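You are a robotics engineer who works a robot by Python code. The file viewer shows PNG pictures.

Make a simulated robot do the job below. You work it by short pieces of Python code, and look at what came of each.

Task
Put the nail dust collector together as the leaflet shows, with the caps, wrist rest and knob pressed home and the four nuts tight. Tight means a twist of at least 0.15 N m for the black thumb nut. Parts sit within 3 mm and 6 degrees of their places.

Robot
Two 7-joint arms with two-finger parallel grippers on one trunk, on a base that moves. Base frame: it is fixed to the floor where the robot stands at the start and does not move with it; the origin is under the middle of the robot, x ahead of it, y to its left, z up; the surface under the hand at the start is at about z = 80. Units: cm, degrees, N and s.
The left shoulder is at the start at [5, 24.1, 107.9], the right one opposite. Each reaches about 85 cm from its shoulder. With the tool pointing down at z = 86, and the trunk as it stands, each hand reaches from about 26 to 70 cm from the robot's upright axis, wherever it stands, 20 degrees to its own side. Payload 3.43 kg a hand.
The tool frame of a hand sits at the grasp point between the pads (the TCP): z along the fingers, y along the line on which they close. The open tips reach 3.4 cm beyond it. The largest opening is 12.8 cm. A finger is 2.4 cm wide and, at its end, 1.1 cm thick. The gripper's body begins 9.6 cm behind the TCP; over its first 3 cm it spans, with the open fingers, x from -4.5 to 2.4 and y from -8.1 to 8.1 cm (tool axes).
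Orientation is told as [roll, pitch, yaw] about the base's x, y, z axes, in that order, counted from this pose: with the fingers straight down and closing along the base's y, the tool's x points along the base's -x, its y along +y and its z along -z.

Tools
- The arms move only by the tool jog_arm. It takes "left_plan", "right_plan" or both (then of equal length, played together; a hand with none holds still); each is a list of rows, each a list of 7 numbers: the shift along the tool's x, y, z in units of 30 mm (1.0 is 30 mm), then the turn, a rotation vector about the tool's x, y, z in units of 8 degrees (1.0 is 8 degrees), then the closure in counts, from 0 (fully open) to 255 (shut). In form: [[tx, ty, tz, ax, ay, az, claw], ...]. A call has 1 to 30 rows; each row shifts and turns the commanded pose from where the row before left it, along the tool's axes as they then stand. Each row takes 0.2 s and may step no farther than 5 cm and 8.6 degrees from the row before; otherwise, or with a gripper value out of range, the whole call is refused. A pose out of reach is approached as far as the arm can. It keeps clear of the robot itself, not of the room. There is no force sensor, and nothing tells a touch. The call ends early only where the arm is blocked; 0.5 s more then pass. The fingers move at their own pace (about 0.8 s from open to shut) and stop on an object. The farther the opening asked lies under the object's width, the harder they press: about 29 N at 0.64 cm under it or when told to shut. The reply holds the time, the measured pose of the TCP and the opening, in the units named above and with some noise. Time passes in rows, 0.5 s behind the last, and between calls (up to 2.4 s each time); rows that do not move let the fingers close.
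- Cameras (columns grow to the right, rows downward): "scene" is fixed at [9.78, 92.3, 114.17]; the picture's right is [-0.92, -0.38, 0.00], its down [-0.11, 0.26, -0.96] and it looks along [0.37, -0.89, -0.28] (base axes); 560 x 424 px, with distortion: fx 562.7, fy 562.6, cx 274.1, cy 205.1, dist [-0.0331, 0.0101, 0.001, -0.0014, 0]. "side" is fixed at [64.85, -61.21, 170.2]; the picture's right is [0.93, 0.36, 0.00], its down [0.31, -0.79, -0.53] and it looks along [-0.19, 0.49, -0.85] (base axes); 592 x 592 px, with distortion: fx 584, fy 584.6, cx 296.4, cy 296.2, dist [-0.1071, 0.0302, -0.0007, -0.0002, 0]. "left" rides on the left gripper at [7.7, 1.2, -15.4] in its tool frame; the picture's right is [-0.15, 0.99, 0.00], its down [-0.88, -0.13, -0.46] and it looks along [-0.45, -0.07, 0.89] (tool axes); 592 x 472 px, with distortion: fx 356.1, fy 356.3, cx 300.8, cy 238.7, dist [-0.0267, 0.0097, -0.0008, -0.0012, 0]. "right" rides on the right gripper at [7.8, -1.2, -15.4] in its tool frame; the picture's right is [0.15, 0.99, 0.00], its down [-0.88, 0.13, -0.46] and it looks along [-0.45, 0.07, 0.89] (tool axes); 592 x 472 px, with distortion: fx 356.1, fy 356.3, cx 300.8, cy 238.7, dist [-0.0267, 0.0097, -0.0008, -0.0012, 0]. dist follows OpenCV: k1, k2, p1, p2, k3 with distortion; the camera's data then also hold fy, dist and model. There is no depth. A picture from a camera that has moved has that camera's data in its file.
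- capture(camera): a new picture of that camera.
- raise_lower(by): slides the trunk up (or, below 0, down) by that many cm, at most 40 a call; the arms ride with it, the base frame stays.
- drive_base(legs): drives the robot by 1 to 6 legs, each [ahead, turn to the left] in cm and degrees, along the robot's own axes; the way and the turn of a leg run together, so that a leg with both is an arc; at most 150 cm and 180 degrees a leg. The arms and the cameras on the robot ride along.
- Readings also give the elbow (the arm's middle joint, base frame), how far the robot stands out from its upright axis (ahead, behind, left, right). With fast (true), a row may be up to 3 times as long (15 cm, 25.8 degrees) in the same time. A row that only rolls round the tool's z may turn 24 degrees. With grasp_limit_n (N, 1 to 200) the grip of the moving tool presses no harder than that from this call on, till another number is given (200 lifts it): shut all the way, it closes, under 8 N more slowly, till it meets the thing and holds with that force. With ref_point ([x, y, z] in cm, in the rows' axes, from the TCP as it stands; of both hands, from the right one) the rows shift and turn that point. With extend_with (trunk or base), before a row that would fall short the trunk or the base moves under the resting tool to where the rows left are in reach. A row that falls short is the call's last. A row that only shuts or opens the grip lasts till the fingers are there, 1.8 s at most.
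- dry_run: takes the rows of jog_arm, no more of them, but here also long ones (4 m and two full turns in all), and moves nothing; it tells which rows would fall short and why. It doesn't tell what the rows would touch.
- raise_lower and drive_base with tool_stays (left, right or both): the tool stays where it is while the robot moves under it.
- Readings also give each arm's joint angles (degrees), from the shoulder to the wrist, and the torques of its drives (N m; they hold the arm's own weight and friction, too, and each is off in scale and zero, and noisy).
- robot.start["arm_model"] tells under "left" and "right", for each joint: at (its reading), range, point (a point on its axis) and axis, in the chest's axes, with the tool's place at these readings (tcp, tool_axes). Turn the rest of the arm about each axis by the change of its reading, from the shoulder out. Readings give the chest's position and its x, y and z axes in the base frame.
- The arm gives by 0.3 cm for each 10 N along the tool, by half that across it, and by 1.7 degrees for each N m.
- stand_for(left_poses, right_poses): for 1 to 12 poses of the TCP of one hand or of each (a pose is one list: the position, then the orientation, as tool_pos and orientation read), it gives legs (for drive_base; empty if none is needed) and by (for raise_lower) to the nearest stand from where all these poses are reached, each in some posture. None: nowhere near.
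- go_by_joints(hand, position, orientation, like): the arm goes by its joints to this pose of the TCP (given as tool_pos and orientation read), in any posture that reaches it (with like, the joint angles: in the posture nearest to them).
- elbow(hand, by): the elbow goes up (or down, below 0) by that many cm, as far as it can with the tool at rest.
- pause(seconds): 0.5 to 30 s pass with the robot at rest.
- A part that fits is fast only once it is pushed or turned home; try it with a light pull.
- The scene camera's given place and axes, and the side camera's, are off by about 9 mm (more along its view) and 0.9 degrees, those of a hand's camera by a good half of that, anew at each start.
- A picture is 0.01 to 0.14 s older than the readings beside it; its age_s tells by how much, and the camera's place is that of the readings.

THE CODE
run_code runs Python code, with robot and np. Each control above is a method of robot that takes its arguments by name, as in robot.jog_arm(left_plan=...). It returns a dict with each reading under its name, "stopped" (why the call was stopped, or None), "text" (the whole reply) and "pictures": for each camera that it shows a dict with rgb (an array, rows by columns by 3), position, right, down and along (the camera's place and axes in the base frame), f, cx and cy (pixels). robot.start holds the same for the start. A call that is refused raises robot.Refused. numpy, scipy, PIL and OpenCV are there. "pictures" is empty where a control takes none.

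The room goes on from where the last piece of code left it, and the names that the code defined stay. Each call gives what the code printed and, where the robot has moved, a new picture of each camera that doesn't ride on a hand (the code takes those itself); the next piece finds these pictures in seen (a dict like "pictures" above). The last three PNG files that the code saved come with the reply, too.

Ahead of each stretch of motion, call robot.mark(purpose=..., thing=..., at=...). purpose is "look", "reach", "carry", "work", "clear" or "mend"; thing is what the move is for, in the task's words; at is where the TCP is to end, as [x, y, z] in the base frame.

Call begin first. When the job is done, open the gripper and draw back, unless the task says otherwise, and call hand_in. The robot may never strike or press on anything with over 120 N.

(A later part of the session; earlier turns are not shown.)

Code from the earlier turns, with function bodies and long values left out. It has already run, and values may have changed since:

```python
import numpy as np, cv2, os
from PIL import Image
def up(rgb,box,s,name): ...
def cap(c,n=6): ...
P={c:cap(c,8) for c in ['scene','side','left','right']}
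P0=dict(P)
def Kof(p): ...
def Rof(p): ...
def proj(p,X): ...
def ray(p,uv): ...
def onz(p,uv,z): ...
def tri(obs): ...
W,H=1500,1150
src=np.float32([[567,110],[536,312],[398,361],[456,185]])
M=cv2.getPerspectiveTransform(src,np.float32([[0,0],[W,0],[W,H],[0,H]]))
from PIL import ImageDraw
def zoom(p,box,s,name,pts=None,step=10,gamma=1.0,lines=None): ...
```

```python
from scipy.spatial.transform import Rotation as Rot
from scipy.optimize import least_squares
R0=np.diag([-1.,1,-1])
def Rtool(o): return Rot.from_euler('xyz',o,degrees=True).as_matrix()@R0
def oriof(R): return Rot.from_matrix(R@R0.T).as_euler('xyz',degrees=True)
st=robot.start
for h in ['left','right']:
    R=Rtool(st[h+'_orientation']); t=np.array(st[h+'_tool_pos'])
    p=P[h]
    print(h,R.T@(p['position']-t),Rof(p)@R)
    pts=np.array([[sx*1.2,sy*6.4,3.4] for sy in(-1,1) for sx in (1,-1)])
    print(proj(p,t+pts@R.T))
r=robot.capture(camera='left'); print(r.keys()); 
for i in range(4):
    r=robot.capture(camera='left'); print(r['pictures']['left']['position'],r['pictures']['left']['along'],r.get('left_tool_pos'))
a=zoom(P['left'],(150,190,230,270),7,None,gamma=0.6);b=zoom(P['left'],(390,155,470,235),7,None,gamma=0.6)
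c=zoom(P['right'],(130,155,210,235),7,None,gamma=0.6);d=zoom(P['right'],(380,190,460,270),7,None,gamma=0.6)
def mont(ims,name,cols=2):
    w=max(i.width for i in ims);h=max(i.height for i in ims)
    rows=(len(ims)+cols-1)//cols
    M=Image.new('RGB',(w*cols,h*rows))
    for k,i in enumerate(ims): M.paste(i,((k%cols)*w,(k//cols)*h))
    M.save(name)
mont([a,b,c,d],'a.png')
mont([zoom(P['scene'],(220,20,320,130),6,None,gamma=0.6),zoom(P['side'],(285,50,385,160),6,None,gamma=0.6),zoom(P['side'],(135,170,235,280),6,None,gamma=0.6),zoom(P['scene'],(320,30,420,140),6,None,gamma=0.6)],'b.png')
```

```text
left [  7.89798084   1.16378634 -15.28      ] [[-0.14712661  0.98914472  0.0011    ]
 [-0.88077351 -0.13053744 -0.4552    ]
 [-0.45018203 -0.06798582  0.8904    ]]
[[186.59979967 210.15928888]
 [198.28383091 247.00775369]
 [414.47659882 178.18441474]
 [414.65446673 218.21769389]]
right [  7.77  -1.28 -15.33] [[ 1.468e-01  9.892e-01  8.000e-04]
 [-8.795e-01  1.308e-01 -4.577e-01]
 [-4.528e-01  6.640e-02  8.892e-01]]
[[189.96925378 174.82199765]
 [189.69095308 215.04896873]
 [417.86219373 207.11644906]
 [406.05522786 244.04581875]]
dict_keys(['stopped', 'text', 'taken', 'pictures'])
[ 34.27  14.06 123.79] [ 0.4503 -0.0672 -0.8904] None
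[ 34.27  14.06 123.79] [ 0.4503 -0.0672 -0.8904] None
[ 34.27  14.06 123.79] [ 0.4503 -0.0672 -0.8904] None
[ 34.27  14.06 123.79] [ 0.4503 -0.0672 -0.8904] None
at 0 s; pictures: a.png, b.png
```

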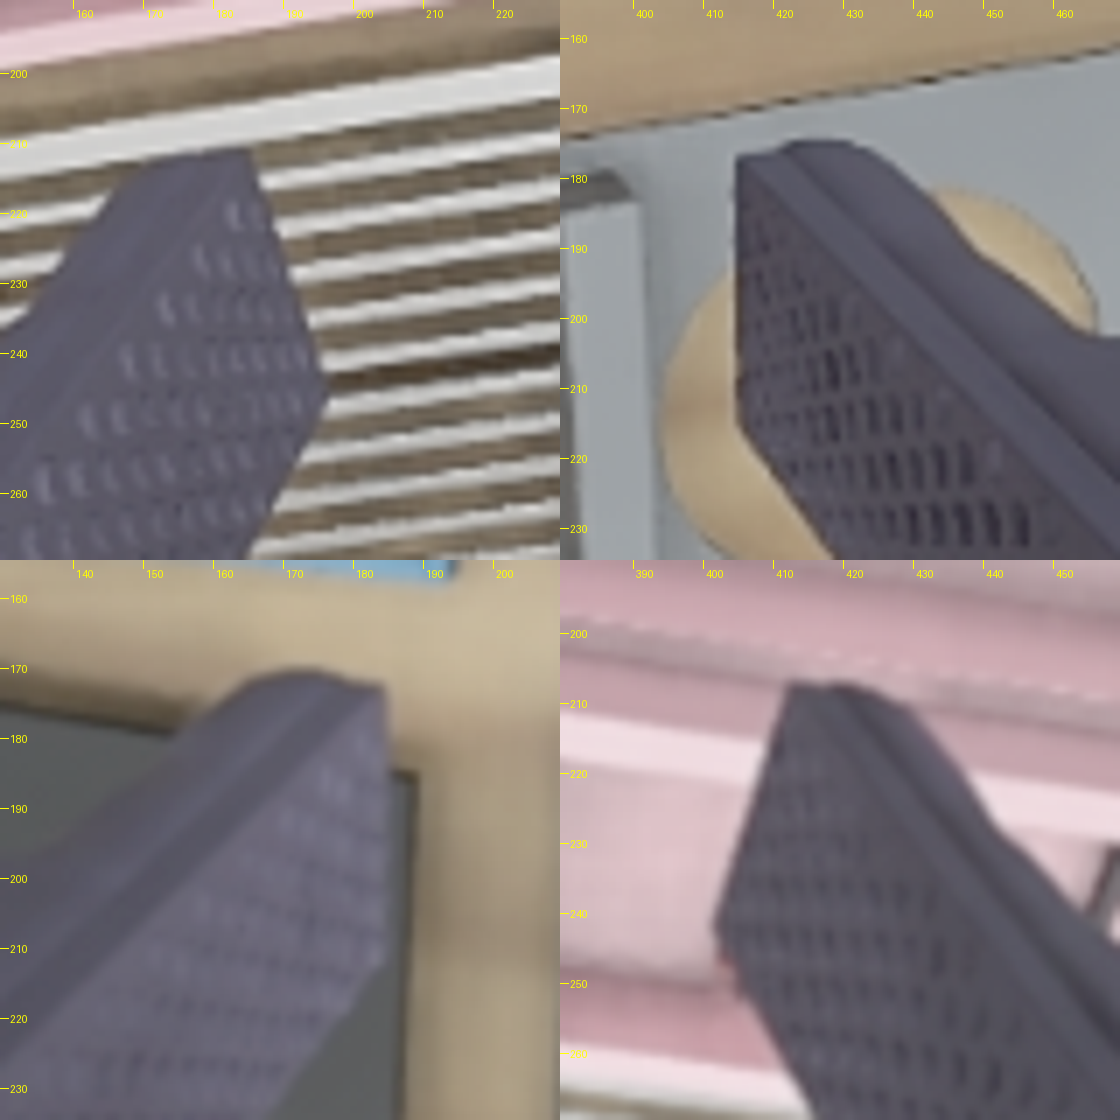

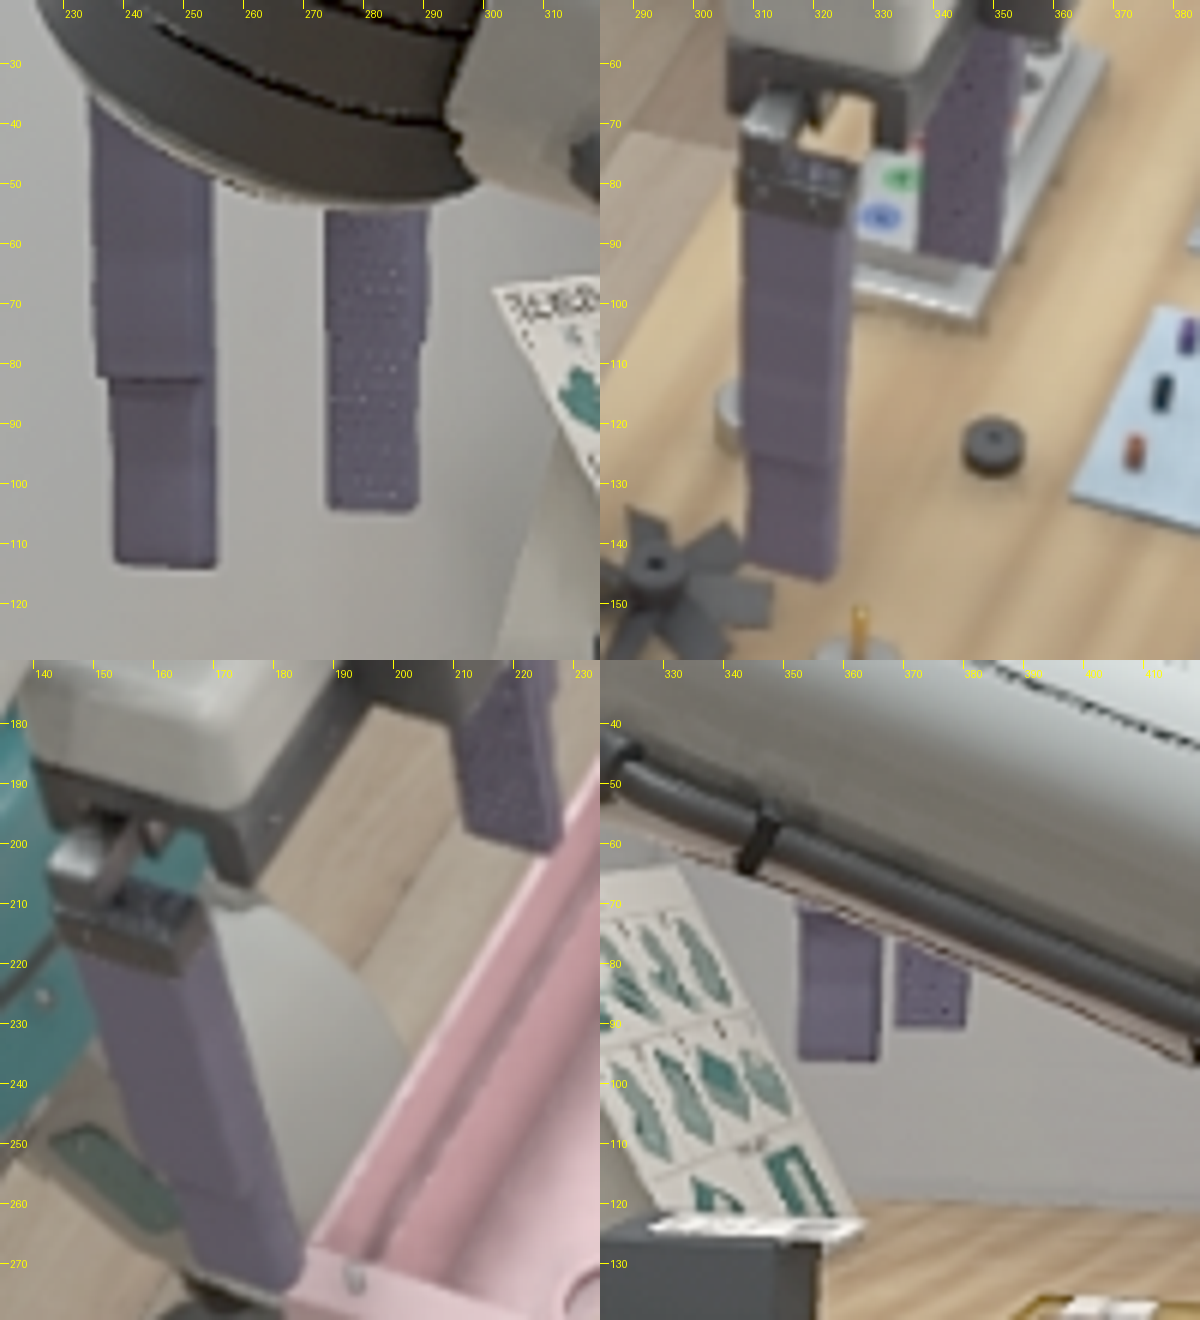

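```python
def Z(x0,y0,s,d): return {k:(x0+v[0]/s-0.5,y0+v[1]/s-0.5) for k,v in d.items()}
obs={}
obs['scene']=Z(170,160,5,dict(Hfl=(437,231),Hnl=(1003,290),Hnr=(1139,111),Hfr=(675,75),Hbnl=(991,541),Snl=(944,247),Sfl=(673,219),Snr=(1084,87),Sfr=(862,69),KP=(707,79),
  N1=(337,492),N2=(317,552),N3=(215,624),N4=(206,871),M1=(450,549),M2=(579,783),F1=(821,559),F2=(715,703),C1=(491,484),C2=(588,542),Gfl=(87,373),Gnl=(311,404),GCfl=(35,376),GCnl=(351,421),SHnr=(293,479)))
obs['left']=Z(0,0,4,dict(Hfl=(1117,719),Hfr=(190,862),Sfl=(1015,397),Sfr=(43,565),KP=(284,750),Gnl=(1117,818),Gfl=(1163,1057),Gnr=(413,922),GCnl=(1134,760),GCnr=(366,876),GCfl=(1196,1098),
  cL1=(763,232),cL2=(806,225),cR1=(380,302),cR2=(421,295),RL=(780,226),RR=(391,297),P1fl=(368,982),P1fr=(99,1024)))
obs['left'].update(Z(270,0,4,dict(N1=(241,652),N2=(395,575),N3=(598,559),N4=(1073,248),M1=(604,309),C1=(127,521),C2=(218,337),SHnr=(150,755),SHnl=(835,643),SHfr=(205,1073))))
obs['right']=Z(292,50,4,dict(Hnr=(162,87),Hnl=(1189,272),Hfl=(862,923),Hfr=(36,808),Snr=(184,190),Sfr=(115,557),Snl=(1144,359),Sfl=(977,692),KP=(212,762),cR1=(317,352),cR2=(355,358),cL1=(663,409),cL2=(700,415),
  N2=(1039,832),N3=(1186,865),F1=(1187,401),Gfl=(584,1119),RL=(689,415),RR=(338,357)))
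obs['right'].update(Z(80,30,4,dict(Gnr=(868,923),Gfr=(832,1126),GCnr=(850,874),T1nr=(561,86),T1nl=(918,146),T1fl=(854,564),T1fr=(539,514),T2nr=(81,36),T2nl=(453,79),T2fl=(461,512),T2fr=(134,478),
  P1nr=(530,602),P1nl=(839,647),P1fl=(793,965),P1fr=(514,928),P2nr=(118,570),P2nl=(438,622),P2fl=(424,944),KN=(304,1046))))
obs['side']=Z(175,100,4,dict(Hnl=(273,293),Hfl=(649,401),Hfr=(445,838),Hnr=(33,703),Snl=(303,304),Sfl=(481,352),Snr=(76,688),Sfr=(270,752),KP=(423,719),cL2=(351,535),cL1=(342,553),cR2=(258,708),cR1=(248,729),
  N1=(700,425),N2=(699,352),N3=(742,274),N4=(702,91),M1=(614,207),F1=(402,307),F2=(477,176),Gnl=(739,550),Gfl=(919,604),Gnr=(568,959),Gfr=(768,1027),SHnr=(740,504),SHfr=(976,570),SHfl=(1070,271),SHnl=(855,215),
  GCnl=(710,529),GCfl=(962,604),GCnr=(521,961),GCfr=(806,1057),RL=(346,538)))
obs['side'].update(Z(110,110,3,dict(T1nl=(224,600),T1fl=(406,661),T1fr=(333,803),T1nr=(146,735),T2nl=(125,785),T2fl=(320,849),T2fr=(248,1009),T2nr=(47,937),
  P1nl=(446,669),P1fl=(638,735),P1fr=(577,883),P1nr=(376,811),P2nl=(373,868),P2fl=(577,948),P2fr=(503,1114),P2nr=(292,1024),KN=(645,1059))))
views=[dict(cam=c,p=P0[c],obs=obs[c]) for c in obs]
# tool-frame finger observations: (view idx, hand, sx, sy, uv)
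TP={h:(Rtool(st[h+'_orientation']),np.array(st[h+'_tool_pos'])) for h in ['left','right']}
fobs=[(1,'left',1,-1,(184.8,210.7)),(1,'left',-1,-1,(196.2,246.3)),(1,'left',1,1,(414.6,176.8)),(1,'left',-1,1,(415,215.3)),
(2,'right',1,-1,(184.3,172.7)),(2,'right',-1,-1,(184.6,211.8)),(2,'right',1,1,(412.2,207.3)),(2,'right',-1,1,(401.3,242.3)),
(0,'left',-1,-1,(274,104.3)),(0,'left',1,-1,(289,104.7)),(0,'right',-1,-1,(368.5,90.6)),(0,'right',1,-1,(380.3,90.6)),
(3,'left',1,1,(337.7,91.7)),(3,'left',-1,1,(350,94)),(3,'right',1,1,(211.8,198.5)),(3,'right',-1,1,(225.8,202))]
CAMS=['scene','side','left','right']
def corr(p,e):
    q=dict(p); R=Rof(p)
    q['position']=p['position']+R.T@e[:3]
    R2=Rot.from_rotvec(np.radians(e[3:6])).as_matrix()@R
    q['right'],q['down'],q['along']=R2
    return q
def fproj(p,X):
    Xc=(np.atleast_2d(X)-p['position'])@Rof(p).T
    x=Xc[:,0]/Xc[:,2];y=Xc[:,1]/Xc[:,2];k1,k2,p1,p2,k3=p['dist'];r2=x*x+y*y
    k=1+k1*r2+k2*r2*r2
    return np.c_[p['f']*(x*k+2*p1*x*y+p2*(r2+2*x*x))+p['cx'],p['fy']*(y*k+p1*(r2+2*y*y)+2*p2*x*y)+p['cy']]
def BA():
    names=sorted({k for v in views for k in v['obs'] if sum(k in w['obs'] for w in views)>=2})
    X0=np.array([tri([(v['p'],v['obs'][k]) for v in views if k in v['obs']])[0] for k in names])
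    def unpack(x): return {c:x[6*i:6*i+6] for i,c in enumerate(CAMS)},x[24:26],x[26:].reshape(-1,3)
    def res(x,show=False):
        E,f,X=unpack(x); r=[]
        qs=[corr(v['p'],E[v['cam']]) for v in views]
        for v,q in zip(views,qs):
            ks=[k for k in v['obs'] if k in names]
            e=fproj(q,X[[names.index(k) for k in ks]])-np.array([v['obs'][k] for k in ks])
            if show: print(v['cam'],'rms',np.sqrt((e**2).mean()).round(2),[(k,ee.round(1)) for k,ee in zip(ks,e) if np.abs(ee).max()>0.8])
            r.append(e.ravel()/0.4)
        for i,h,sx,sy,uv in fobs:
            R,t=TP[h]; e=fproj(qs[i],t+R@np.array([sx*f[0],sy*6.4,f[1]]))[0]-uv
            if show: print(i,h,sx,sy,e.round(1))
            r.append(e/0.7)
        for c in CAMS:
            s=1 if c in('scene','side') else 0.55
            r.append(E[c]/(s*np.array([.5,.5,.8,.55,.55,.55])))
        r.append([(f[0]-1.2)/0.1,(f[1]-3.4)/0.05])
        return np.concatenate(r)
    s=least_squares(res,np.r_[np.zeros(24),1.2,3.4,X0.ravel()],loss='soft_l1')
    res(s.x,True)
    E,f,X=unpack(s.x)
    return E,f,dict(zip(names,X))
E,ff,W=BA()
print({k:v.round(2) for k,v in E.items()},ff)
for k,v in W.items(): print(k,v.round(2))
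```

```text
scene rms 0.22 []
left rms 0.14 []
right rms 0.17 []
side rms 0.25 [('Hnr', array([-1.2, -0.2])), ('Snl', array([-0. , -0.9])), ('T2fl', array([ 0.9, -0.2]))]
1 left 1 -1 [0.5 0.1]
1 left -1 -1 [ 0.8 -0. ]
1 left 1 1 [-0.4 -0.1]
1 left -1 1 [-0.3  0.1]
2 right 1 -1 [0.4 0.1]
2 right -1 -1 [-0.3 -0.3]
2 right 1 1 [ 0.1 -0.3]
2 right -1 1 [-0.4  0.1]
0 left -1 -1 [-0.1 -0.7]
0 left 1 -1 [-1.9 -0.7]
0 right -1 -1 [ 0.2 -0.4]
0 right 1 -1 [-0.5 -0.1]
3 left 1 1 [-0.8 -0.8]
3 left -1 1 [-0.4  0. ]
3 right 1 1 [-0.2 -0.4]
3 right -1 1 [0.  0.3]
{'scene': array([ 0.28,  0.08, -0.66, -0.2 , -1.  , -0.65]), 'side': array([ 0.08, -0.41,  1.25, -0.85,  0.03, -0.13]), 'left': array([ 0.04,  0.03,  0.14,  0.06,  0.04, -0.48]), 'right': array([ 0.18,  0.11,  0.  , -0.03, -0.35,  0.44])} [1.15028282 3.39975663]
C1 [41.92 13.08 81.06]
C2 [37.4  16.33 80.92]
F1 [29.6  17.42 81.92]
F2 [29.6  27.87 81.9 ]
GCfl [61.25  9.69 81.4 ]
GCnl [48.68  9.72 81.28]
GCnr [ 48.64 -15.67  81.43]
Gfl [59.41  8.86 81.45]
Gfr [ 59.42 -14.82  81.42]
Gnl [50.47  8.88 81.41]
Gnr [ 50.46 -14.81  81.42]
Hfl [45.09 10.19 88.55]
Hfr [ 45.06 -15.12  88.6 ]
Hnl [26.03 10.22 88.57]
Hnr [ 26.11 -15.19  88.49]
KN [ 58.93 -34.4   81.34]
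KP [ 42.33 -10.62  89.49]
M1 [37.97 25.92 84.3 ]
N1 [46.2  15.9  81.24]
N2 [44.61 20.68 81.22]
N3 [45.03 26.64 81.25]
N4 [38.58 39.53 81.2 ]
P1fl [ 52.38 -17.2   81.52]
P1fr [ 52.36 -26.87  81.78]
P1nl [ 40.62 -17.22  81.41]
P1nr [ 40.59 -26.87  81.64]
P2fl [ 53.66 -30.08  81.48]
P2nl [ 41.78 -29.8   81.3 ]
P2nr [ 41.47 -39.4   81.77]
RL [32.54  3.01 81.19]
RR [32.55 -7.98 81.21]
SHfr [61.39 12.88 80.29]
SHnl [49.05 34.34 80.06]
SHnr [49.4  12.68 80.11]
Sfl [37.05  9.41 89.5 ]
Sfr [ 37.04 -14.33  89.44]
Snl [28.07  9.41 89.52]
Snr [ 28.11 -14.36  89.49]
T1fl [ 38.09 -17.16  80.68]
T1fr [ 38.   -26.93  80.8 ]
T1nl [ 26.14 -17.13  80.31]
T1nr [ 26.19 -26.95  80.61]
T2fl [ 38.45 -29.44  80.28]
T2fr [ 38.8  -39.21  80.73]
T2nl [ 26.47 -29.97  80.17]
T2nr [ 26.95 -39.71  80.72]
cL1 [32.58  2.39 80.73]
cL2 [32.58  3.58 80.72]
cR1 [32.59 -8.55 80.78]
cR2 [32.59 -7.36 80.78]
at 0 s; pictures: none, as the robot has not moved
```

```python
Q={c:corr(P0[c],E[c]) for c in CAMS}
zoom(P['side'],(120,300,340,495),5.5,'a.png',gamma=0.55)
zoom(P['side'],(300,355,430,525),6,'b.png',gamma=0.8)
mont([zoom(P['left'],(0,150,130,290),5,None,gamma=0.5),zoom(P['right'],(195,160,325,300),5,None,gamma=0.5),zoom(P['scene'],(205,155,335,225),5,None,gamma=0.7),zoom(P['scene'],(360,170,420,240),9,None,gamma=0.7)],'c.png')
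```

```text
at 0 s; pictures: a.png, b.png, c.png
```

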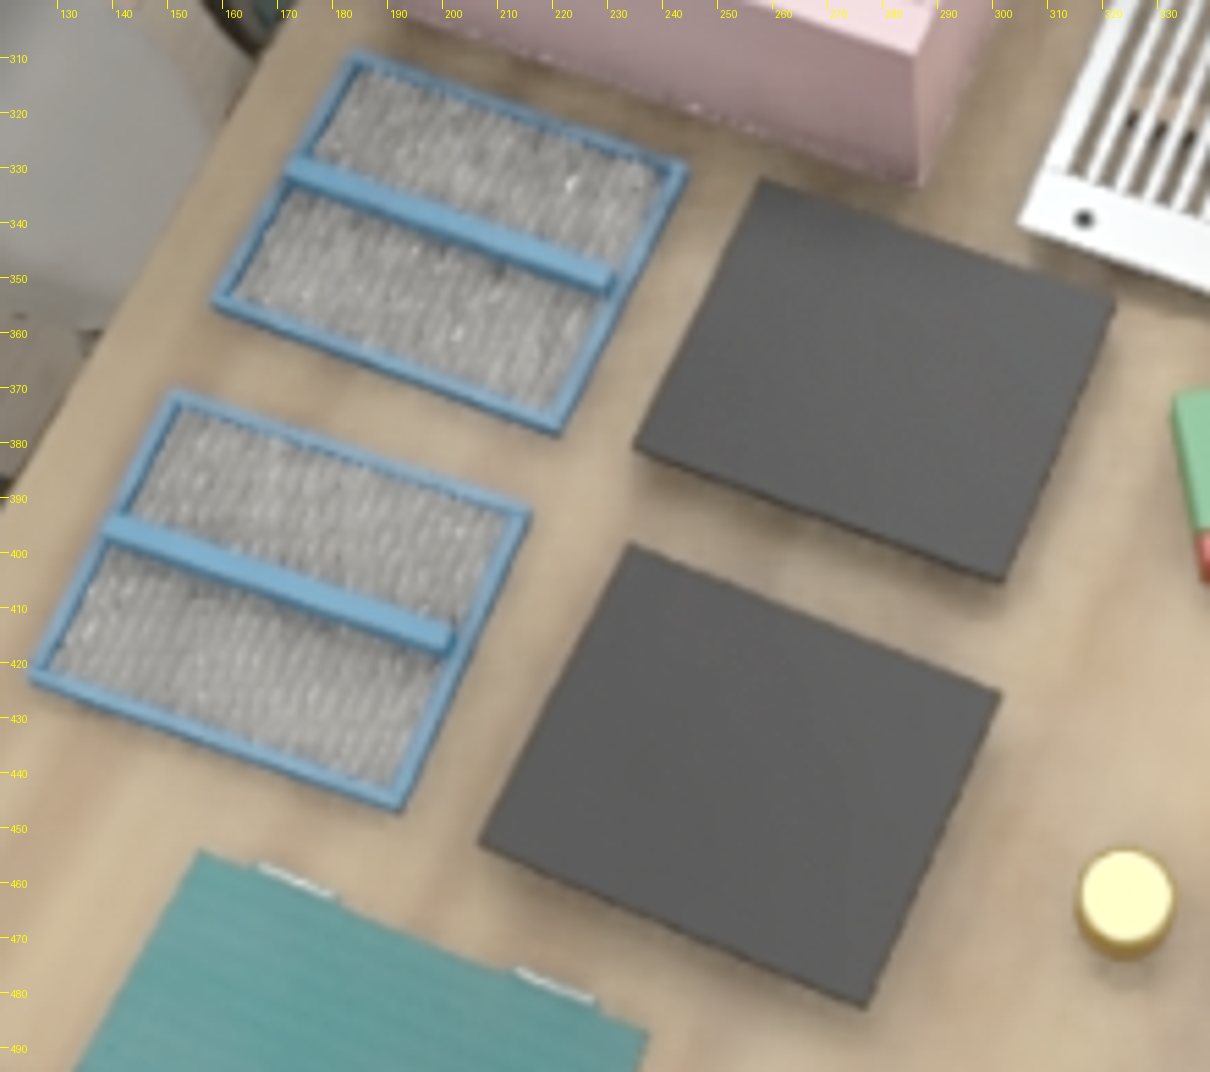

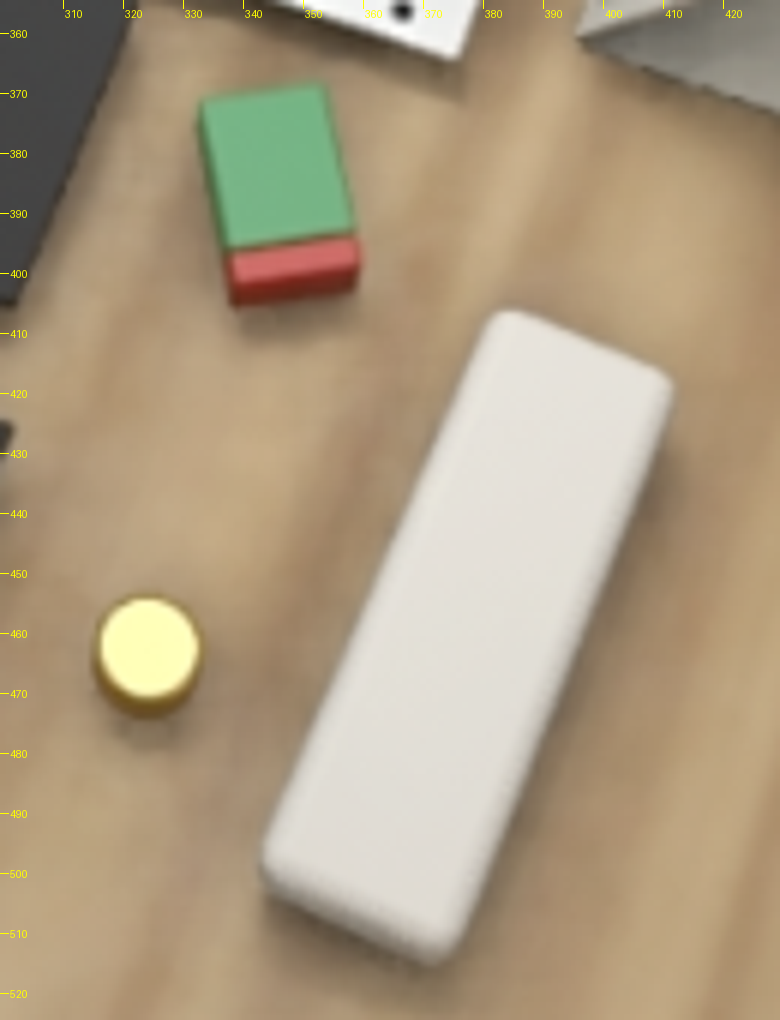

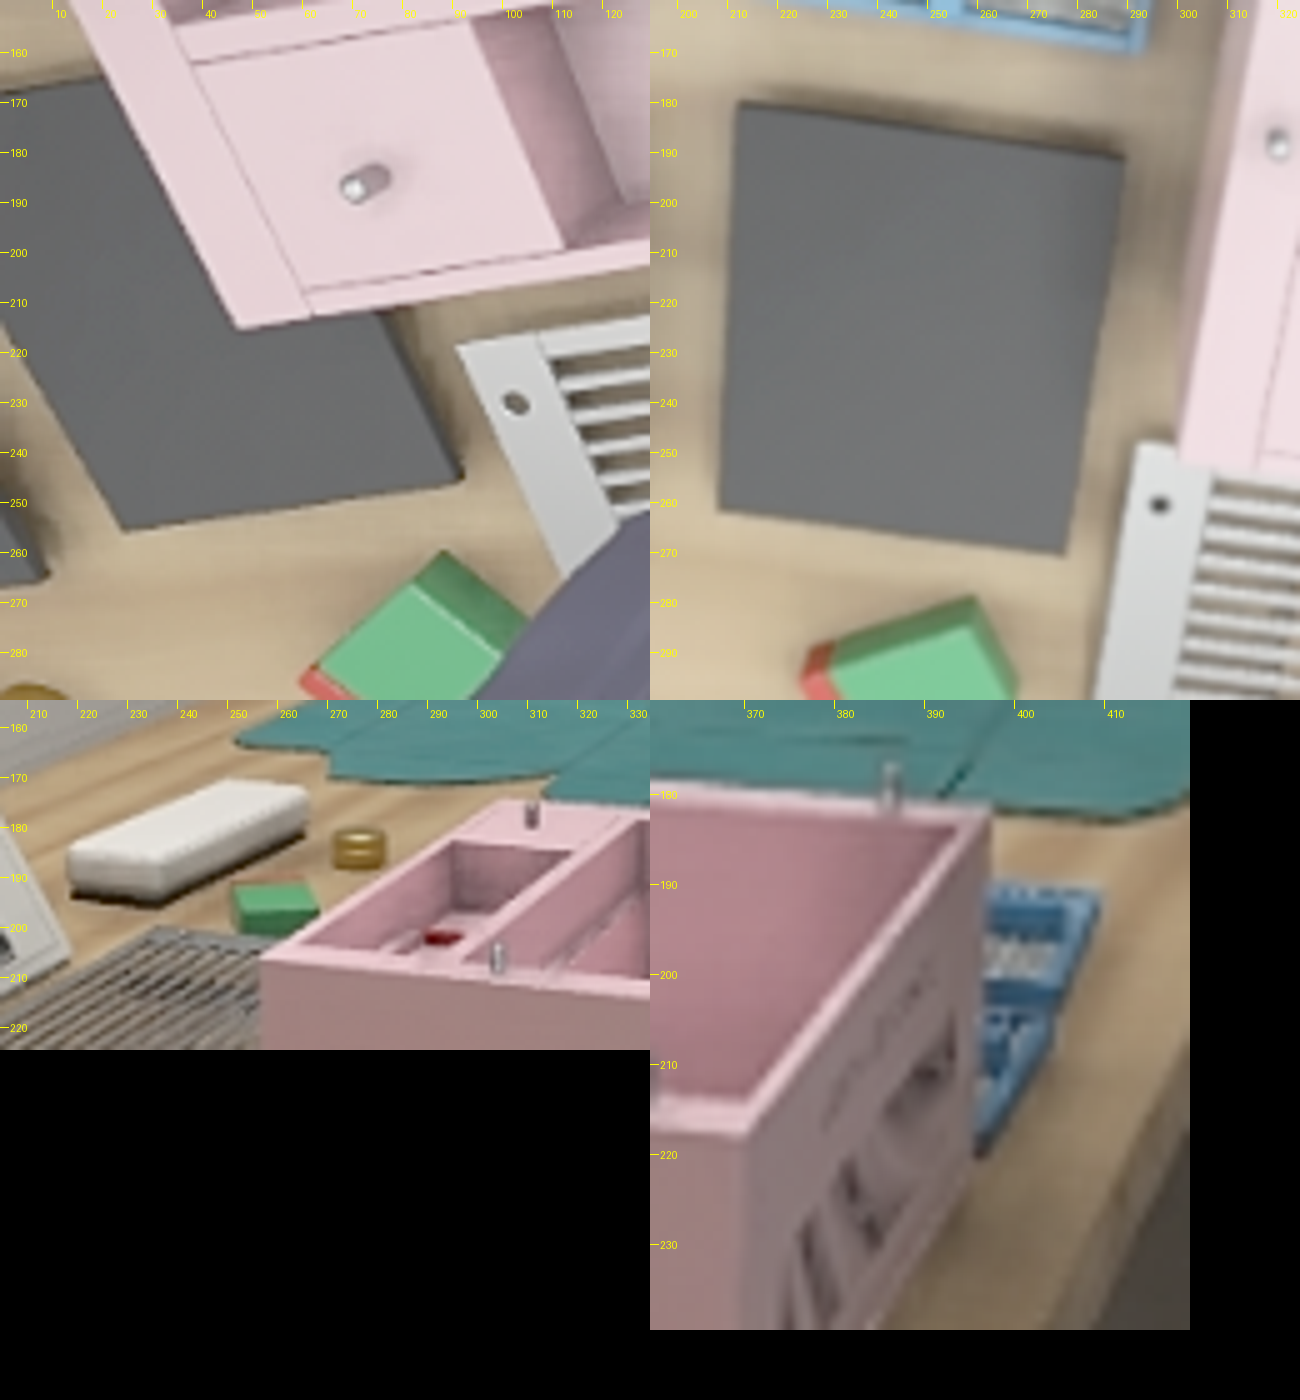

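```python
np.set_printoptions(precision=2,suppress=True,linewidth=160)
def zp(x0,y0,s,X,Y): return (x0+X/s-0.5,y0+Y/s-0.5)
def onplane(p,uv,ax,val):
    d=ray(p,uv); t=(val-p['position'][ax])/d[:,ax]
    return (p['position']+d*t[:,None])[0]
L=lambda X,Y:zp(0,0,4,X,Y); Rr=lambda X,Y:zp(292,50,4,X,Y); S=lambda X,Y:zp(175,100,4,X,Y); SC=lambda X,Y:zp(170,160,5,X,Y)
ZT=88.56
for n,uv in dict(fr=(137,620),fl=(995,476),dr=(153,652),dl=(1000,510),bnr=(376,615),bfr=(451,799),bfl=(1046,708)).items(): print('L',n,onplane(Q['left'],L(*uv),2,ZT))
for n,uv in dict(nr=(236,115),nl=(1112,277),fl=(900,727),fr=(137,616),bnr=(342,673),bfr=(301,828),bnl=(888,753)).items(): print('R',n,onplane(Q['right'],Rr(*uv),2,ZT))
print('floor fr',onplane(Q['left'],L(300,533),1,-13.5),'nr',onplane(Q['left'],L(118,105),1,-13.5))
print('ledge L',onplane(Q['left'],L(203,568),1,-13.5),onplane(Q['left'],L(203,590),1,-13.5))
print('floor fl',onplane(Q['right'],Rr(785,603),1,8.55),'ledge',onplane(Q['right'],Rr(843,662),1,8.55),onplane(Q['right'],Rr(857,683),1,8.55),onplane(Q['right'],Rr(1030,281),1,8.55))
print('bat floor',onplane(Q['left'],L(499,762),1,-8.0))
print('red',tri([(Q['left'],L(612,585)),(Q['side'],S(445,603))]),'blk',tri([(Q['left'],L(835,545)),(Q['side'],S(498,509))]))
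def ortho(p,z,xr,yr,s,name=None,gamma=0.8,step=1,pts=None,lines=None):
    # picture: up = +x, left = +y
    H=int((xr[1]-xr[0])*s);Wd=int((yr[1]-yr[0])*s)
    xs=xr[1]-(np.arange(H)+.5)/s; ys=yr[1]-(np.arange(Wd)+.5)/s
    XX,YY=np.meshgrid(xs,ys,indexing='ij')
    uv=fproj(p,np.c_[XX.ravel(),YY.ravel(),np.full(XX.size,z)]).reshape(H,Wd,2).astype(np.float32)
    a=cv2.remap(p['rgb'],uv[...,0],uv[...,1],cv2.INTER_CUBIC)
    a=(255*(a/255.)**gamma).astype(np.uint8)
    im=Image.fromarray(a); d=ImageDraw.Draw(im)
    f=lambda x,y:((yr[1]-y)*s-0.5,(xr[1]-x)*s-0.5)
    for x in np.arange(np.ceil(xr[0]/step)*step,xr[1],step):
        Y=f(x,0)[1]; d.line([(0,Y),(8,Y)],fill=(255,255,0)); d.text((10,Y-5),f'{x:g}',fill=(255,255,0))
    for y in np.arange(np.ceil(yr[0]/step)*step,yr[1],step):
        X=f(0,y)[0]; d.line([(X,0),(X,8)],fill=(255,255,0)); d.text((X+2,8),f'{y:g}',fill=(255,255,0))
    if pts is not None:
        for q in pts:
            X,Y=f(q[0],q[1]); d.line([(X-6,Y),(X+6,Y)],fill=(0,255,0)); d.line([(X,Y-6),(X,Y+6)],fill=(0,255,0))
    if lines is not None:
        for Ln in lines: d.line([f(q[0],q[1]) for q in Ln],fill=(0,255,255))
    if name: im.save(name)
    return im
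def circ(c,r,n=48):
    a=np.linspace(0,2*np.pi,n+1); return np.c_[c[0]+r*np.cos(a),c[1]+r*np.sin(a),np.full(n+1,c[2] if len(c)>2 else 0)]
mont([ortho(Q['left'],81.2,(29,36),(-0.5,6.5),80),ortho(Q['left'],81.8,(34.5,41.5),(22.5,29.5),80),ortho(Q['left'],81.2,(41,48),(17,24),80),ortho(Q['left'],80.6,(36,43),(11,18),80)],'a.png')
ortho(Q['left'],86.3,(37,46),(-10,10),60,'b.png')
# side elevation from the scene camera
def elev(p,c,hw,zr,s,name=None,gamma=0.7):
    v=np.array(c[:2])-p['position'][:2]; v/=np.linalg.norm(v); u=np.array([v[1],-v[0]])
    H=int((zr[1]-zr[0])*s);Wd=int(2*hw*s)
    zs=zr[1]-(np.arange(H)+.5)/s; us=-hw+(np.arange(Wd)+.5)/s
    ZZ,UU=np.meshgrid(zs,us,indexing='ij')
    uv=fproj(p,np.c_[c[0]+u[0]*UU.ravel(),c[1]+u[1]*UU.ravel(),ZZ.ravel()]).reshape(H,Wd,2).astype(np.float32)
    a=cv2.remap(p['rgb'],uv[...,0],uv[...,1],cv2.INTER_CUBIC); a=(255*(a/255.)**gamma).astype(np.uint8)
    im=Image.fromarray(a); d=ImageDraw.Draw(im)
    for z in np.arange(np.ceil(zr[0]),zr[1],1):
        Y=(zr[1]-z)*s-.5; d.line([(0,Y),(8,Y)],fill=(255,255,0)); d.text((10,Y-5),f'{z:g}',fill=(255,255,0))
    for y in np.arange(-np.floor(hw),hw,1):
        X=(y+hw)*s-.5; d.line([(X,0),(X,8)],fill=(255,255,0)); d.text((X+2,8),f'{y:g}',fill=(255,255,0))
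    if name: im.save(name)
    return im
m2=tri([(Q['scene'],obs['scene']['M2']),(Q['scene'],obs['scene']['M2'])]) if 0 else onplane(Q['scene'],obs['scene']['M2'],2,84.3)
print('M2',m2)
mont([elev(Q['scene'],m2,5,(78.5,85),60),elev(Q['scene'],W['F2'],5,(78.5,85),60),elev(Q['scene'],W['M1'],5,(78.5,85),60),elev(Q['scene'],W['N4'],5,(78.5,85),60),elev(Q['scene'],W['C2'],5,(78.5,85),60),elev(Q['scene'],W['KN'],5,(78.5,85),60)],'c.png')
```

```text
L fr [ 38.78 -13.43  88.56]
L fl [38.78  8.45 88.56]
L dr [ 39.59 -13.42  88.56]
L dl [39.56  8.4  88.56]
L bnr [39.6  -7.45 88.56]
L bfr [44.51 -7.49 88.56]
L bfl [44.52  8.5  88.56]
R nr [ 26.4  -13.41  88.56]
R nl [26.44  8.41 88.56]
R fl [38.71  8.45 88.56]
R fr [ 38.81 -13.36  88.56]
R bnr [39.57 -7.52 88.56]
R bfr [44.5  -7.46 88.56]
R bnl [39.54  8.47 88.56]
floor fr [ 38.11 -13.5   80.7 ] nr [ 27.02 -13.5   80.65]
ledge L [ 38.16 -13.5   85.35] [ 38.66 -13.5   85.72]
floor fl [37.97  8.55 80.81] ledge [38.31  8.55 84.86] [38.55  8.55 85.88] [26.98  8.55 85.54]
bat floor [44.74 -8.   84.76]
red (array([40.07, -2.43, 86.29]), [array([-0.7, -0.9]), array([ 0.6, -0. ])]) blk (array([40.15,  3.58, 86.04]), [array([0.1, 0.2]), array([-0.1, -0. ])])
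M2 [29.72 37.81 84.3 ]
at 0 s; pictures: a.png, b.png, c.png
```

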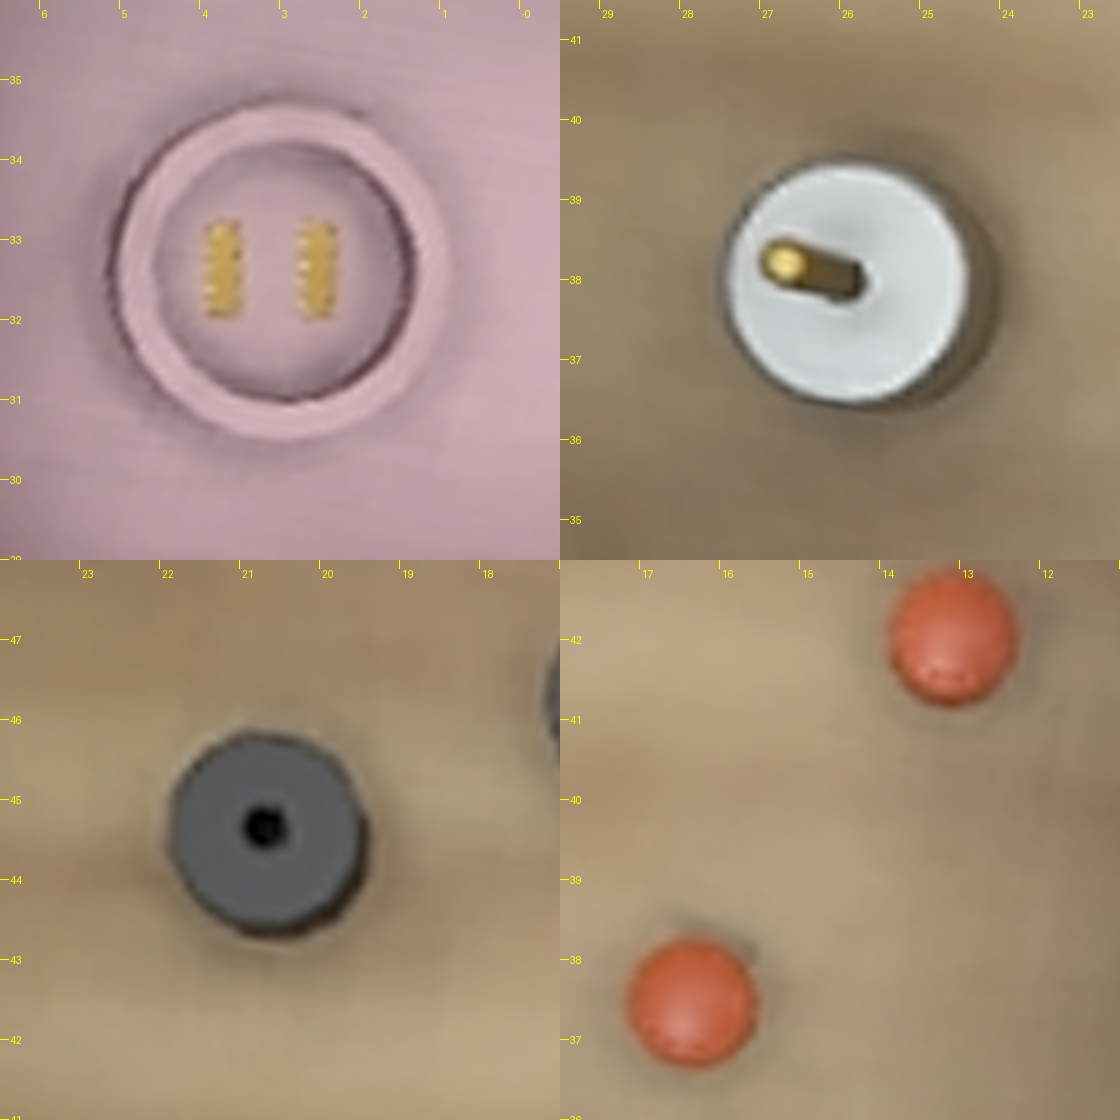

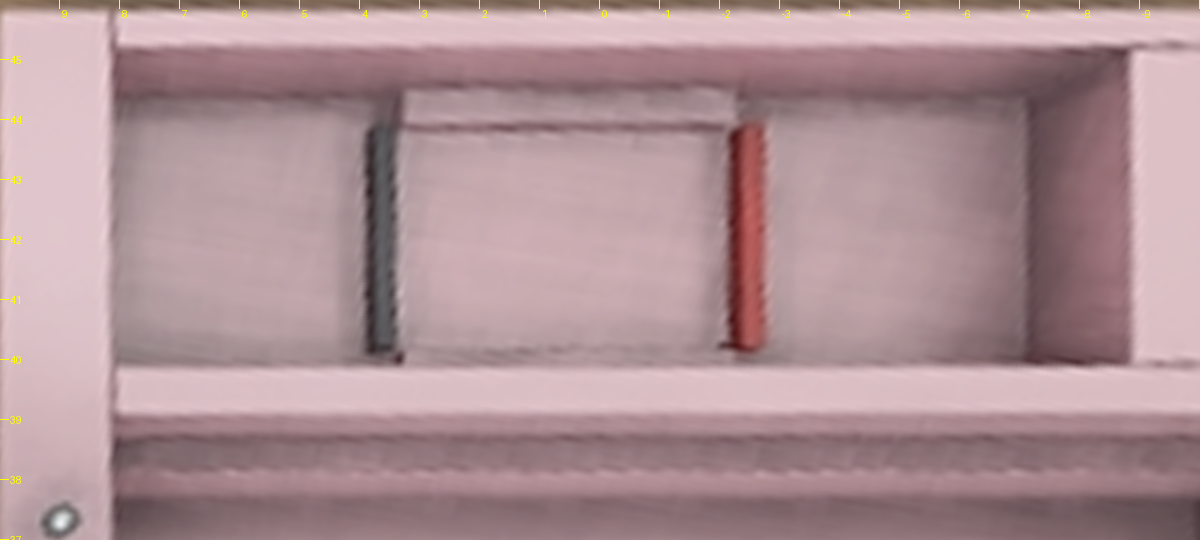

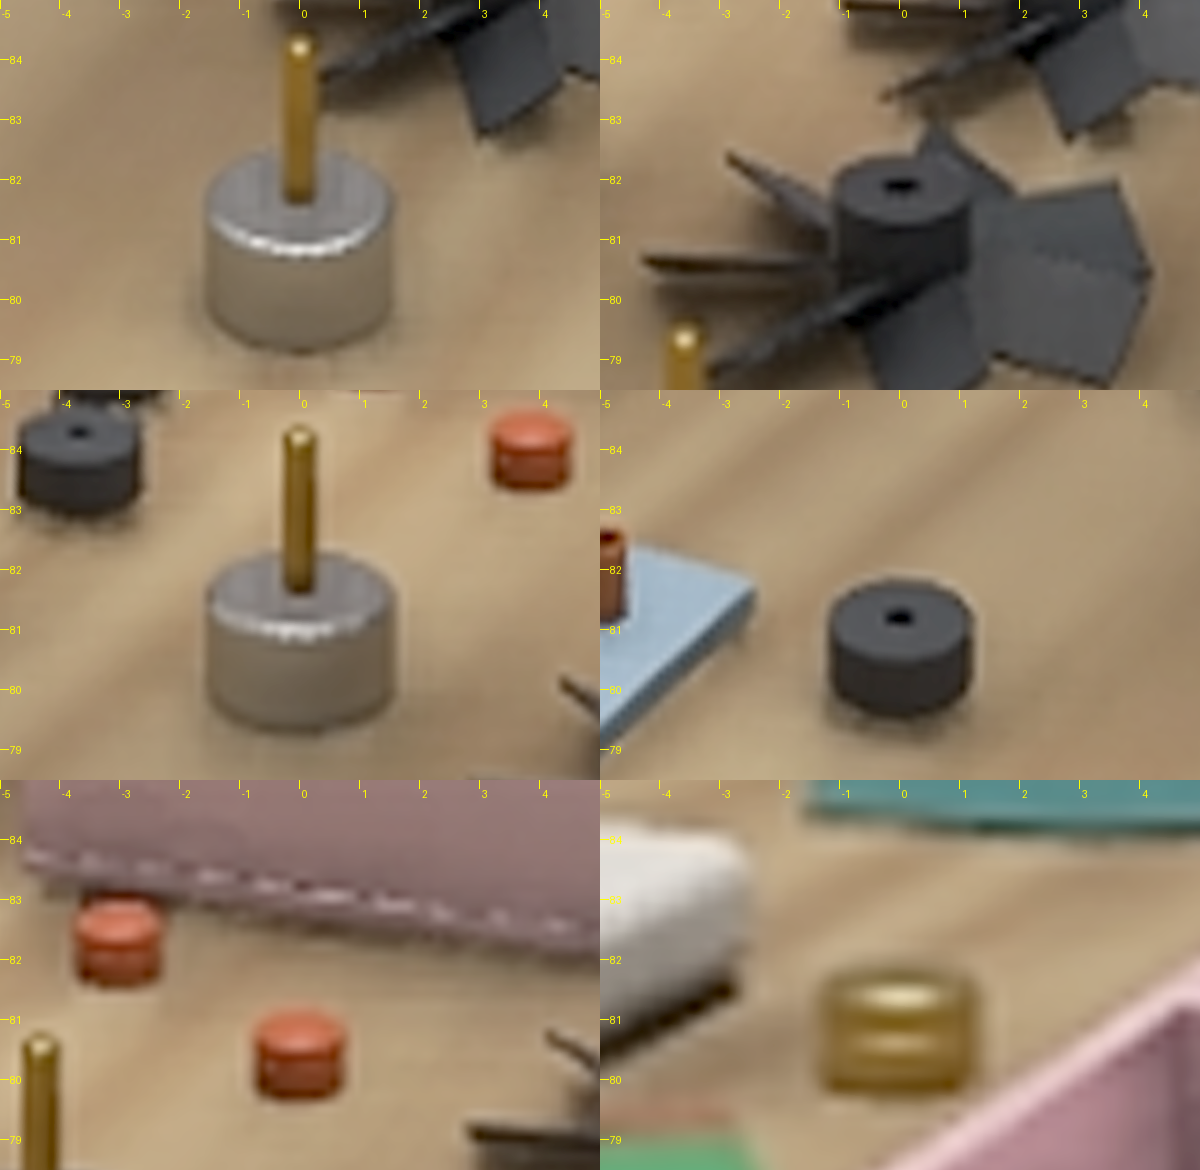

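```python
from scipy.spatial.transform import Slerp
MOUNT={'left':np.array([7.7,1.2,-15.4]),'right':np.array([7.8,-1.2,-15.4])}
CMD={h:dict(t=np.array(st[h+'_tool_pos'],float),R=Rtool([0,0,0]),c=0.) for h in ['left','right']}
def claw(g): return float(np.clip(255*(1-g/12.8),0,255))
def Ry(yaw,roll=0,pitch=0): return Rtool([roll,pitch,yaw])
def dense(t0,wps,rad):
    pts=[np.array(t0,float)]+[np.array(w,float) for w in wps]
    out=[pts[0]]
    for i in range(1,len(pts)-1):
        a,b,c=pts[i-1],pts[i],pts[i+1]
        la,lc=np.linalg.norm(b-a),np.linalg.norm(c-b)
        r=rad[i-1] if hasattr(rad,'__len__') else rad
        ra=min(r,la*(0.5 if i>1 else 0.9)); rc=min(r,lc*(0.5 if i<len(pts)-2 else 0.9))
        p=b+(a-b)/max(la,1e-9)*ra; q=b+(c-b)/max(lc,1e-9)*rc
        out+=list(np.linspace(out[-1],p,40)[1:])
        for s in np.linspace(0,1,40)[1:]: out.append((1-s)**2*p+2*s*(1-s)*b+s*s*q)
    out+=list(np.linspace(out[-1],pts[-1],40)[1:])
    out=np.array(out); s=np.r_[0,np.cumsum(np.linalg.norm(np.diff(out,axis=0),axis=1))]
    return out,s
def plan(h,wps,R=None,gap=None,v=4.0,rad=4.0,rspan=(0,1),gspan=(0,1),n=None,start=None,yawpath=None,wmax=7.5):
    """poses (t,R,c) along a rounded path with eased speed"""
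    c0=start or CMD[h]
    pts,s=dense(c0['t'],wps,rad); Ltot=s[-1]
    R1=c0['R'] if R is None else R
    rv=Rot.from_matrix(c0['R'].T@R1).as_rotvec()
    if yawpath is not None: rv=np.array([0,0,-np.radians(yawpath)])
    ang=np.degrees(np.linalg.norm(rv))
    c1=c0['c'] if gap is None else claw(gap)
    def build(n):
        tau=np.arange(1,n+1)/n; a=0.25
        f=np.where(tau<a,tau**2/(2*a*(1-a)),np.where(tau>1-a,1-(1-tau)**2/(2*a*(1-a)),(tau-a/2)/(1-a)))
        o=[]
        for u in f:
            t=np.array([np.interp(u*Ltot,s,pts[:,k]) for k in range(3)]) if Ltot>1e-6 else pts[-1]
            ur=np.clip((u-rspan[0])/(rspan[1]-rspan[0]),0,1); ug=np.clip((u-gspan[0])/(gspan[1]-gspan[0]),0,1)
            o.append(dict(t=t,R=c0['R']@Rot.from_rotvec(rv*ur).as_matrix(),c=c0['c']+(c1-c0['c'])*ug))
        return o
    if n is None:
        n=max(2,int(np.ceil(Ltot/v/0.75)),int(np.ceil(ang/(rspan[1]-rspan[0])/wmax/0.75)))
    return build(n)
def rows_of(c0,poses):
    rows=[];p=c0
    for q in poses:
        d=p['R'].T@(q['t']-p['t'])/3.0
        w=np.degrees(Rot.from_matrix(p['R'].T@q['R']).as_rotvec())/8.0
        rows.append([float(x) for x in np.r_[d,w]]+[float(np.clip(round(q['c']),0,255))]); p=q
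    return rows
def hold(p,n,gap=None):
    q=dict(p)
    if gap is not None: q['c']=claw(gap)
    return [q]*n
LAST={}
LOG=[]
def show(r,hs=('left','right')):
    for h in hs:
        t=np.array(r[h+'_tool_pos'])
        print(h,'pos',t,'err',t-CMD[h]['t'],'ori',r[h+'_orientation'],'gap',r[h+'_finger_gap'],'q',r[h+'_joint angles'],'tq',r[h+'_joint torques'])
    print('clock',r['clock'],'stopped',r['stopped'],'chest',r['chest position'],'base',r['robot x, y, heading'])
def run(left=None,right=None,quiet=False,**kw):
    global LAST
    pl={'left':left,'right':right}; pl={h:list(p) for h,p in pl.items() if p}
    n=max(len(p) for p in pl.values())
    for h in pl: pl[h]+= [pl[h][-1]]*(n-len(pl[h]))
    for i in range(0,n,30):
        args={h+'_plan':rows_of(CMD[h],pl[h][i:i+30]) for h in pl}
        r=robot.jog_arm(**args,**kw)
        for h in pl: CMD[h]=dict(pl[h][min(i+29,n-1)])
        LAST=r; LOG.append((r,{h:dict(CMD[h]) for h in CMD}))
        if r['stopped']:
            print('STOPPED',r['text']); break
    if not quiet: show(r,tuple(pl))
    return r
def dry(h,poses,c0=None):
    r=robot.dry_run(**{h+'_plan':rows_of(c0 or CMD[h],poses)})
    return r['text']
def Pz(x,y,z,yaw=0,gap=5,roll=0,pitch=0): return dict(t=np.array([x,y,z],float),R=Ry(yaw,roll,pitch),c=claw(gap))
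print(dry('left',[Pz(38,25.9,89.5),Pz(38,25.9,84.2),Pz(36,22,95),Pz(32.6,-8,95),Pz(32.6,-8,84.8),Pz(32.6,-8,95),Pz(29.7,37.8,95),Pz(29.7,37.8,84.2),Pz(29.6,17.4,84.2),Pz(55.3,23.6,84)]))
print(dry('right',[Pz(44,-30,104),Pz(46.5,-22,84.5),Pz(32.6,3,93),Pz(32.2,-22,84),Pz(59,-34.4,84),Pz(67,-31,84.5,yaw=-90)]))
print(dry('right',[Pz(44,-30,104),Pz(67,-31,84.5,yaw=90),Pz(55,-3,84.5,yaw=90),Pz(32.6,-2.5,92,yaw=90)]))
```

```text
left hand would fall short: row 4, 5, 6 (row 4: the arm would meet the other arm; short by 2.5 cm and 0.0 degrees; another posture of the arm reaches the last pose; with extend_with the robot looks for a place from which the rows are in reach)
right hand would fall short: row 6 (row 6: joint 4 at its end (1 is at the shoulder); short by 1.4 cm and 13.0 degrees; no clear posture reaches the last pose from here; it does with the base 10.0 cm ahead and 0.0 to the left; it does with the tool turned by [0.0, -15.0, 0.0] degrees about the base axes; with extend_with the robot looks for a place from which the rows are in reach)
right hand would fall short: row 2, 3, 4 (row 2: joint 7 at its end (1 is at the shoulder); short by 20.7 cm and 61.0 degrees; another posture of the arm reaches the last pose; with extend_with the robot looks for a place from which the rows are in reach)
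at 0 s; pictures: scene, side
```

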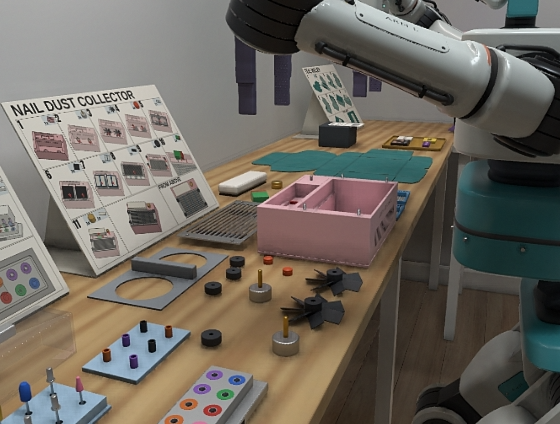

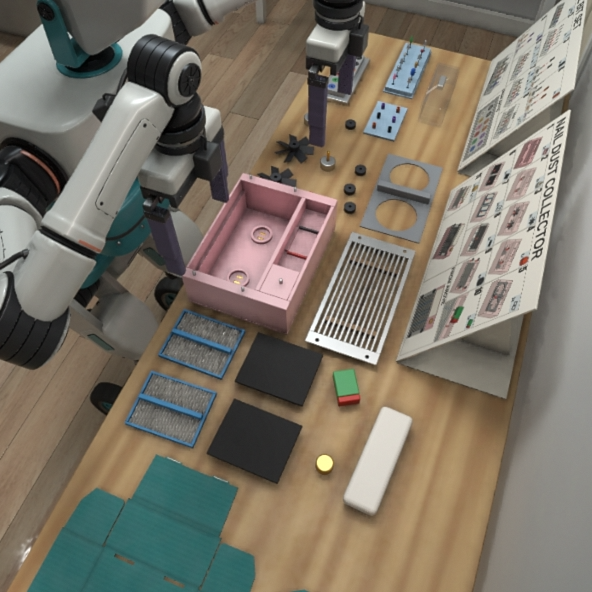

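```python
robot.mark(purpose='reach',thing='first motor',at=[37.97,25.92,84.2])
pl=plan('left',[(38.3,25.9,97),(37.97,25.92,89.5)],gap=5.2,rad=6)
pr=plan('right',[(36,-36,106)],n=len(pl))
r=run(pl,pr)
def snap(h,n=4):
    p=cap(h,n); r=LAST
    p['cam']=h; p['cmd']=dict(CMD[h]); p['rt']=np.array(r[h+'_tool_pos']); p['rR']=Rtool(r[h+'_orientation']); p['gap']=r[h+'_finger_gap']
    SN.append(p)
    print('snap',len(SN)-1,h,'cam in read frame',p['rR'].T@(p['position']-p['rt']),'in cmd frame',p['cmd']['R'].T@(p['position']-p['cmd']['t']))
    return p
SN=[]
pL=snap('left');pR=snap('right')
zoom(pL,(0,0,592,472),2,'a.png',step=50,pts=fproj(corr(pL,E['left']),np.array(list(W.values()))))
zoom(pR,(0,0,592,472),2,'b.png',step=50,pts=fproj(corr(pR,E['right']),np.array(list(W.values()))))
print(r['text'])
```

```text
left pos [37.84 25.8  89.54] err [-0.13 -0.12  0.04] ori [-0.1, -0.1, -0.1] gap 5.2 q [101.6, 62.3, -93.4, 121.6, -81.7, 92.9, -120.8] tq [10.74, -0.71, 6.61, -0.53, 0.0, -0.03, -0.07]
right pos [ 35.92 -36.05 106.04] err [-0.08 -0.05  0.04] ori [0.1, 0.0, 0.0] gap 12.81 q [131.2, 69.8, -97.6, 106.8, -66.0, 115.2, -138.5] tq [6.72, -6.53, 5.35, -1.56, -0.03, -0.1, 0.08]
clock 2.3 stopped None chest [-0.1, -0.03, 108.05] base [-0.22, -0.08, 0.3]
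snap 0 left cam in read frame [  7.79   1.08 -15.24] in cmd frame [  7.94   1.   -15.26]
snap 1 right cam in read frame [  7.75  -1.08 -15.28] in cmd frame [  7.83  -1.16 -15.32]
clock: 2.3
left_tool_pos: [37.84, 25.8, 89.54]
left_orientation: [-0.1, -0.1, -0.1]
left_finger_gap: 5.2
left_joint angles: [101.6, 62.3, -93.4, 121.6, -81.7, 92.9, -120.8]
left_joint torques: [10.74, -0.71, 6.61, -0.53, 0.0, -0.03, -0.07]
left_elbow: [21.02, 50.57, 110.88]
right_tool_pos: [35.92, -36.05, 106.04]
right_orientation: [0.1, 0.0, 0.0]
right_finger_gap: 12.81
right_joint angles: [131.2, 69.8, -97.6, 106.8, -66.0, 115.2, -138.5]
right_joint torques: [6.72, -6.53, 5.35, -1.56, -0.03, -0.1, 0.08]
right_elbow: [14.28, -52.72, 116.1]
left joints allow a turn about the tool's z of: [50.0, -290.0]
right joints allow a turn about the tool's z of: [320.0, -30.0]
trunk travel left (down, up): [-25.0, 15.1]
robot x, y, heading: [-0.22, -0.08, 0.3]
stands out: [42.5, 28.0, 56.8, 58.9]
chest position: [-0.1, -0.03, 108.05]
chest axes: [[1.0, 0.0, 0.0001], [0.0, 1.0, 0.0001], [-0.0001, -0.0001, 1.0]]
at 2 s; pictures: scene, side, a.png, b.png
```

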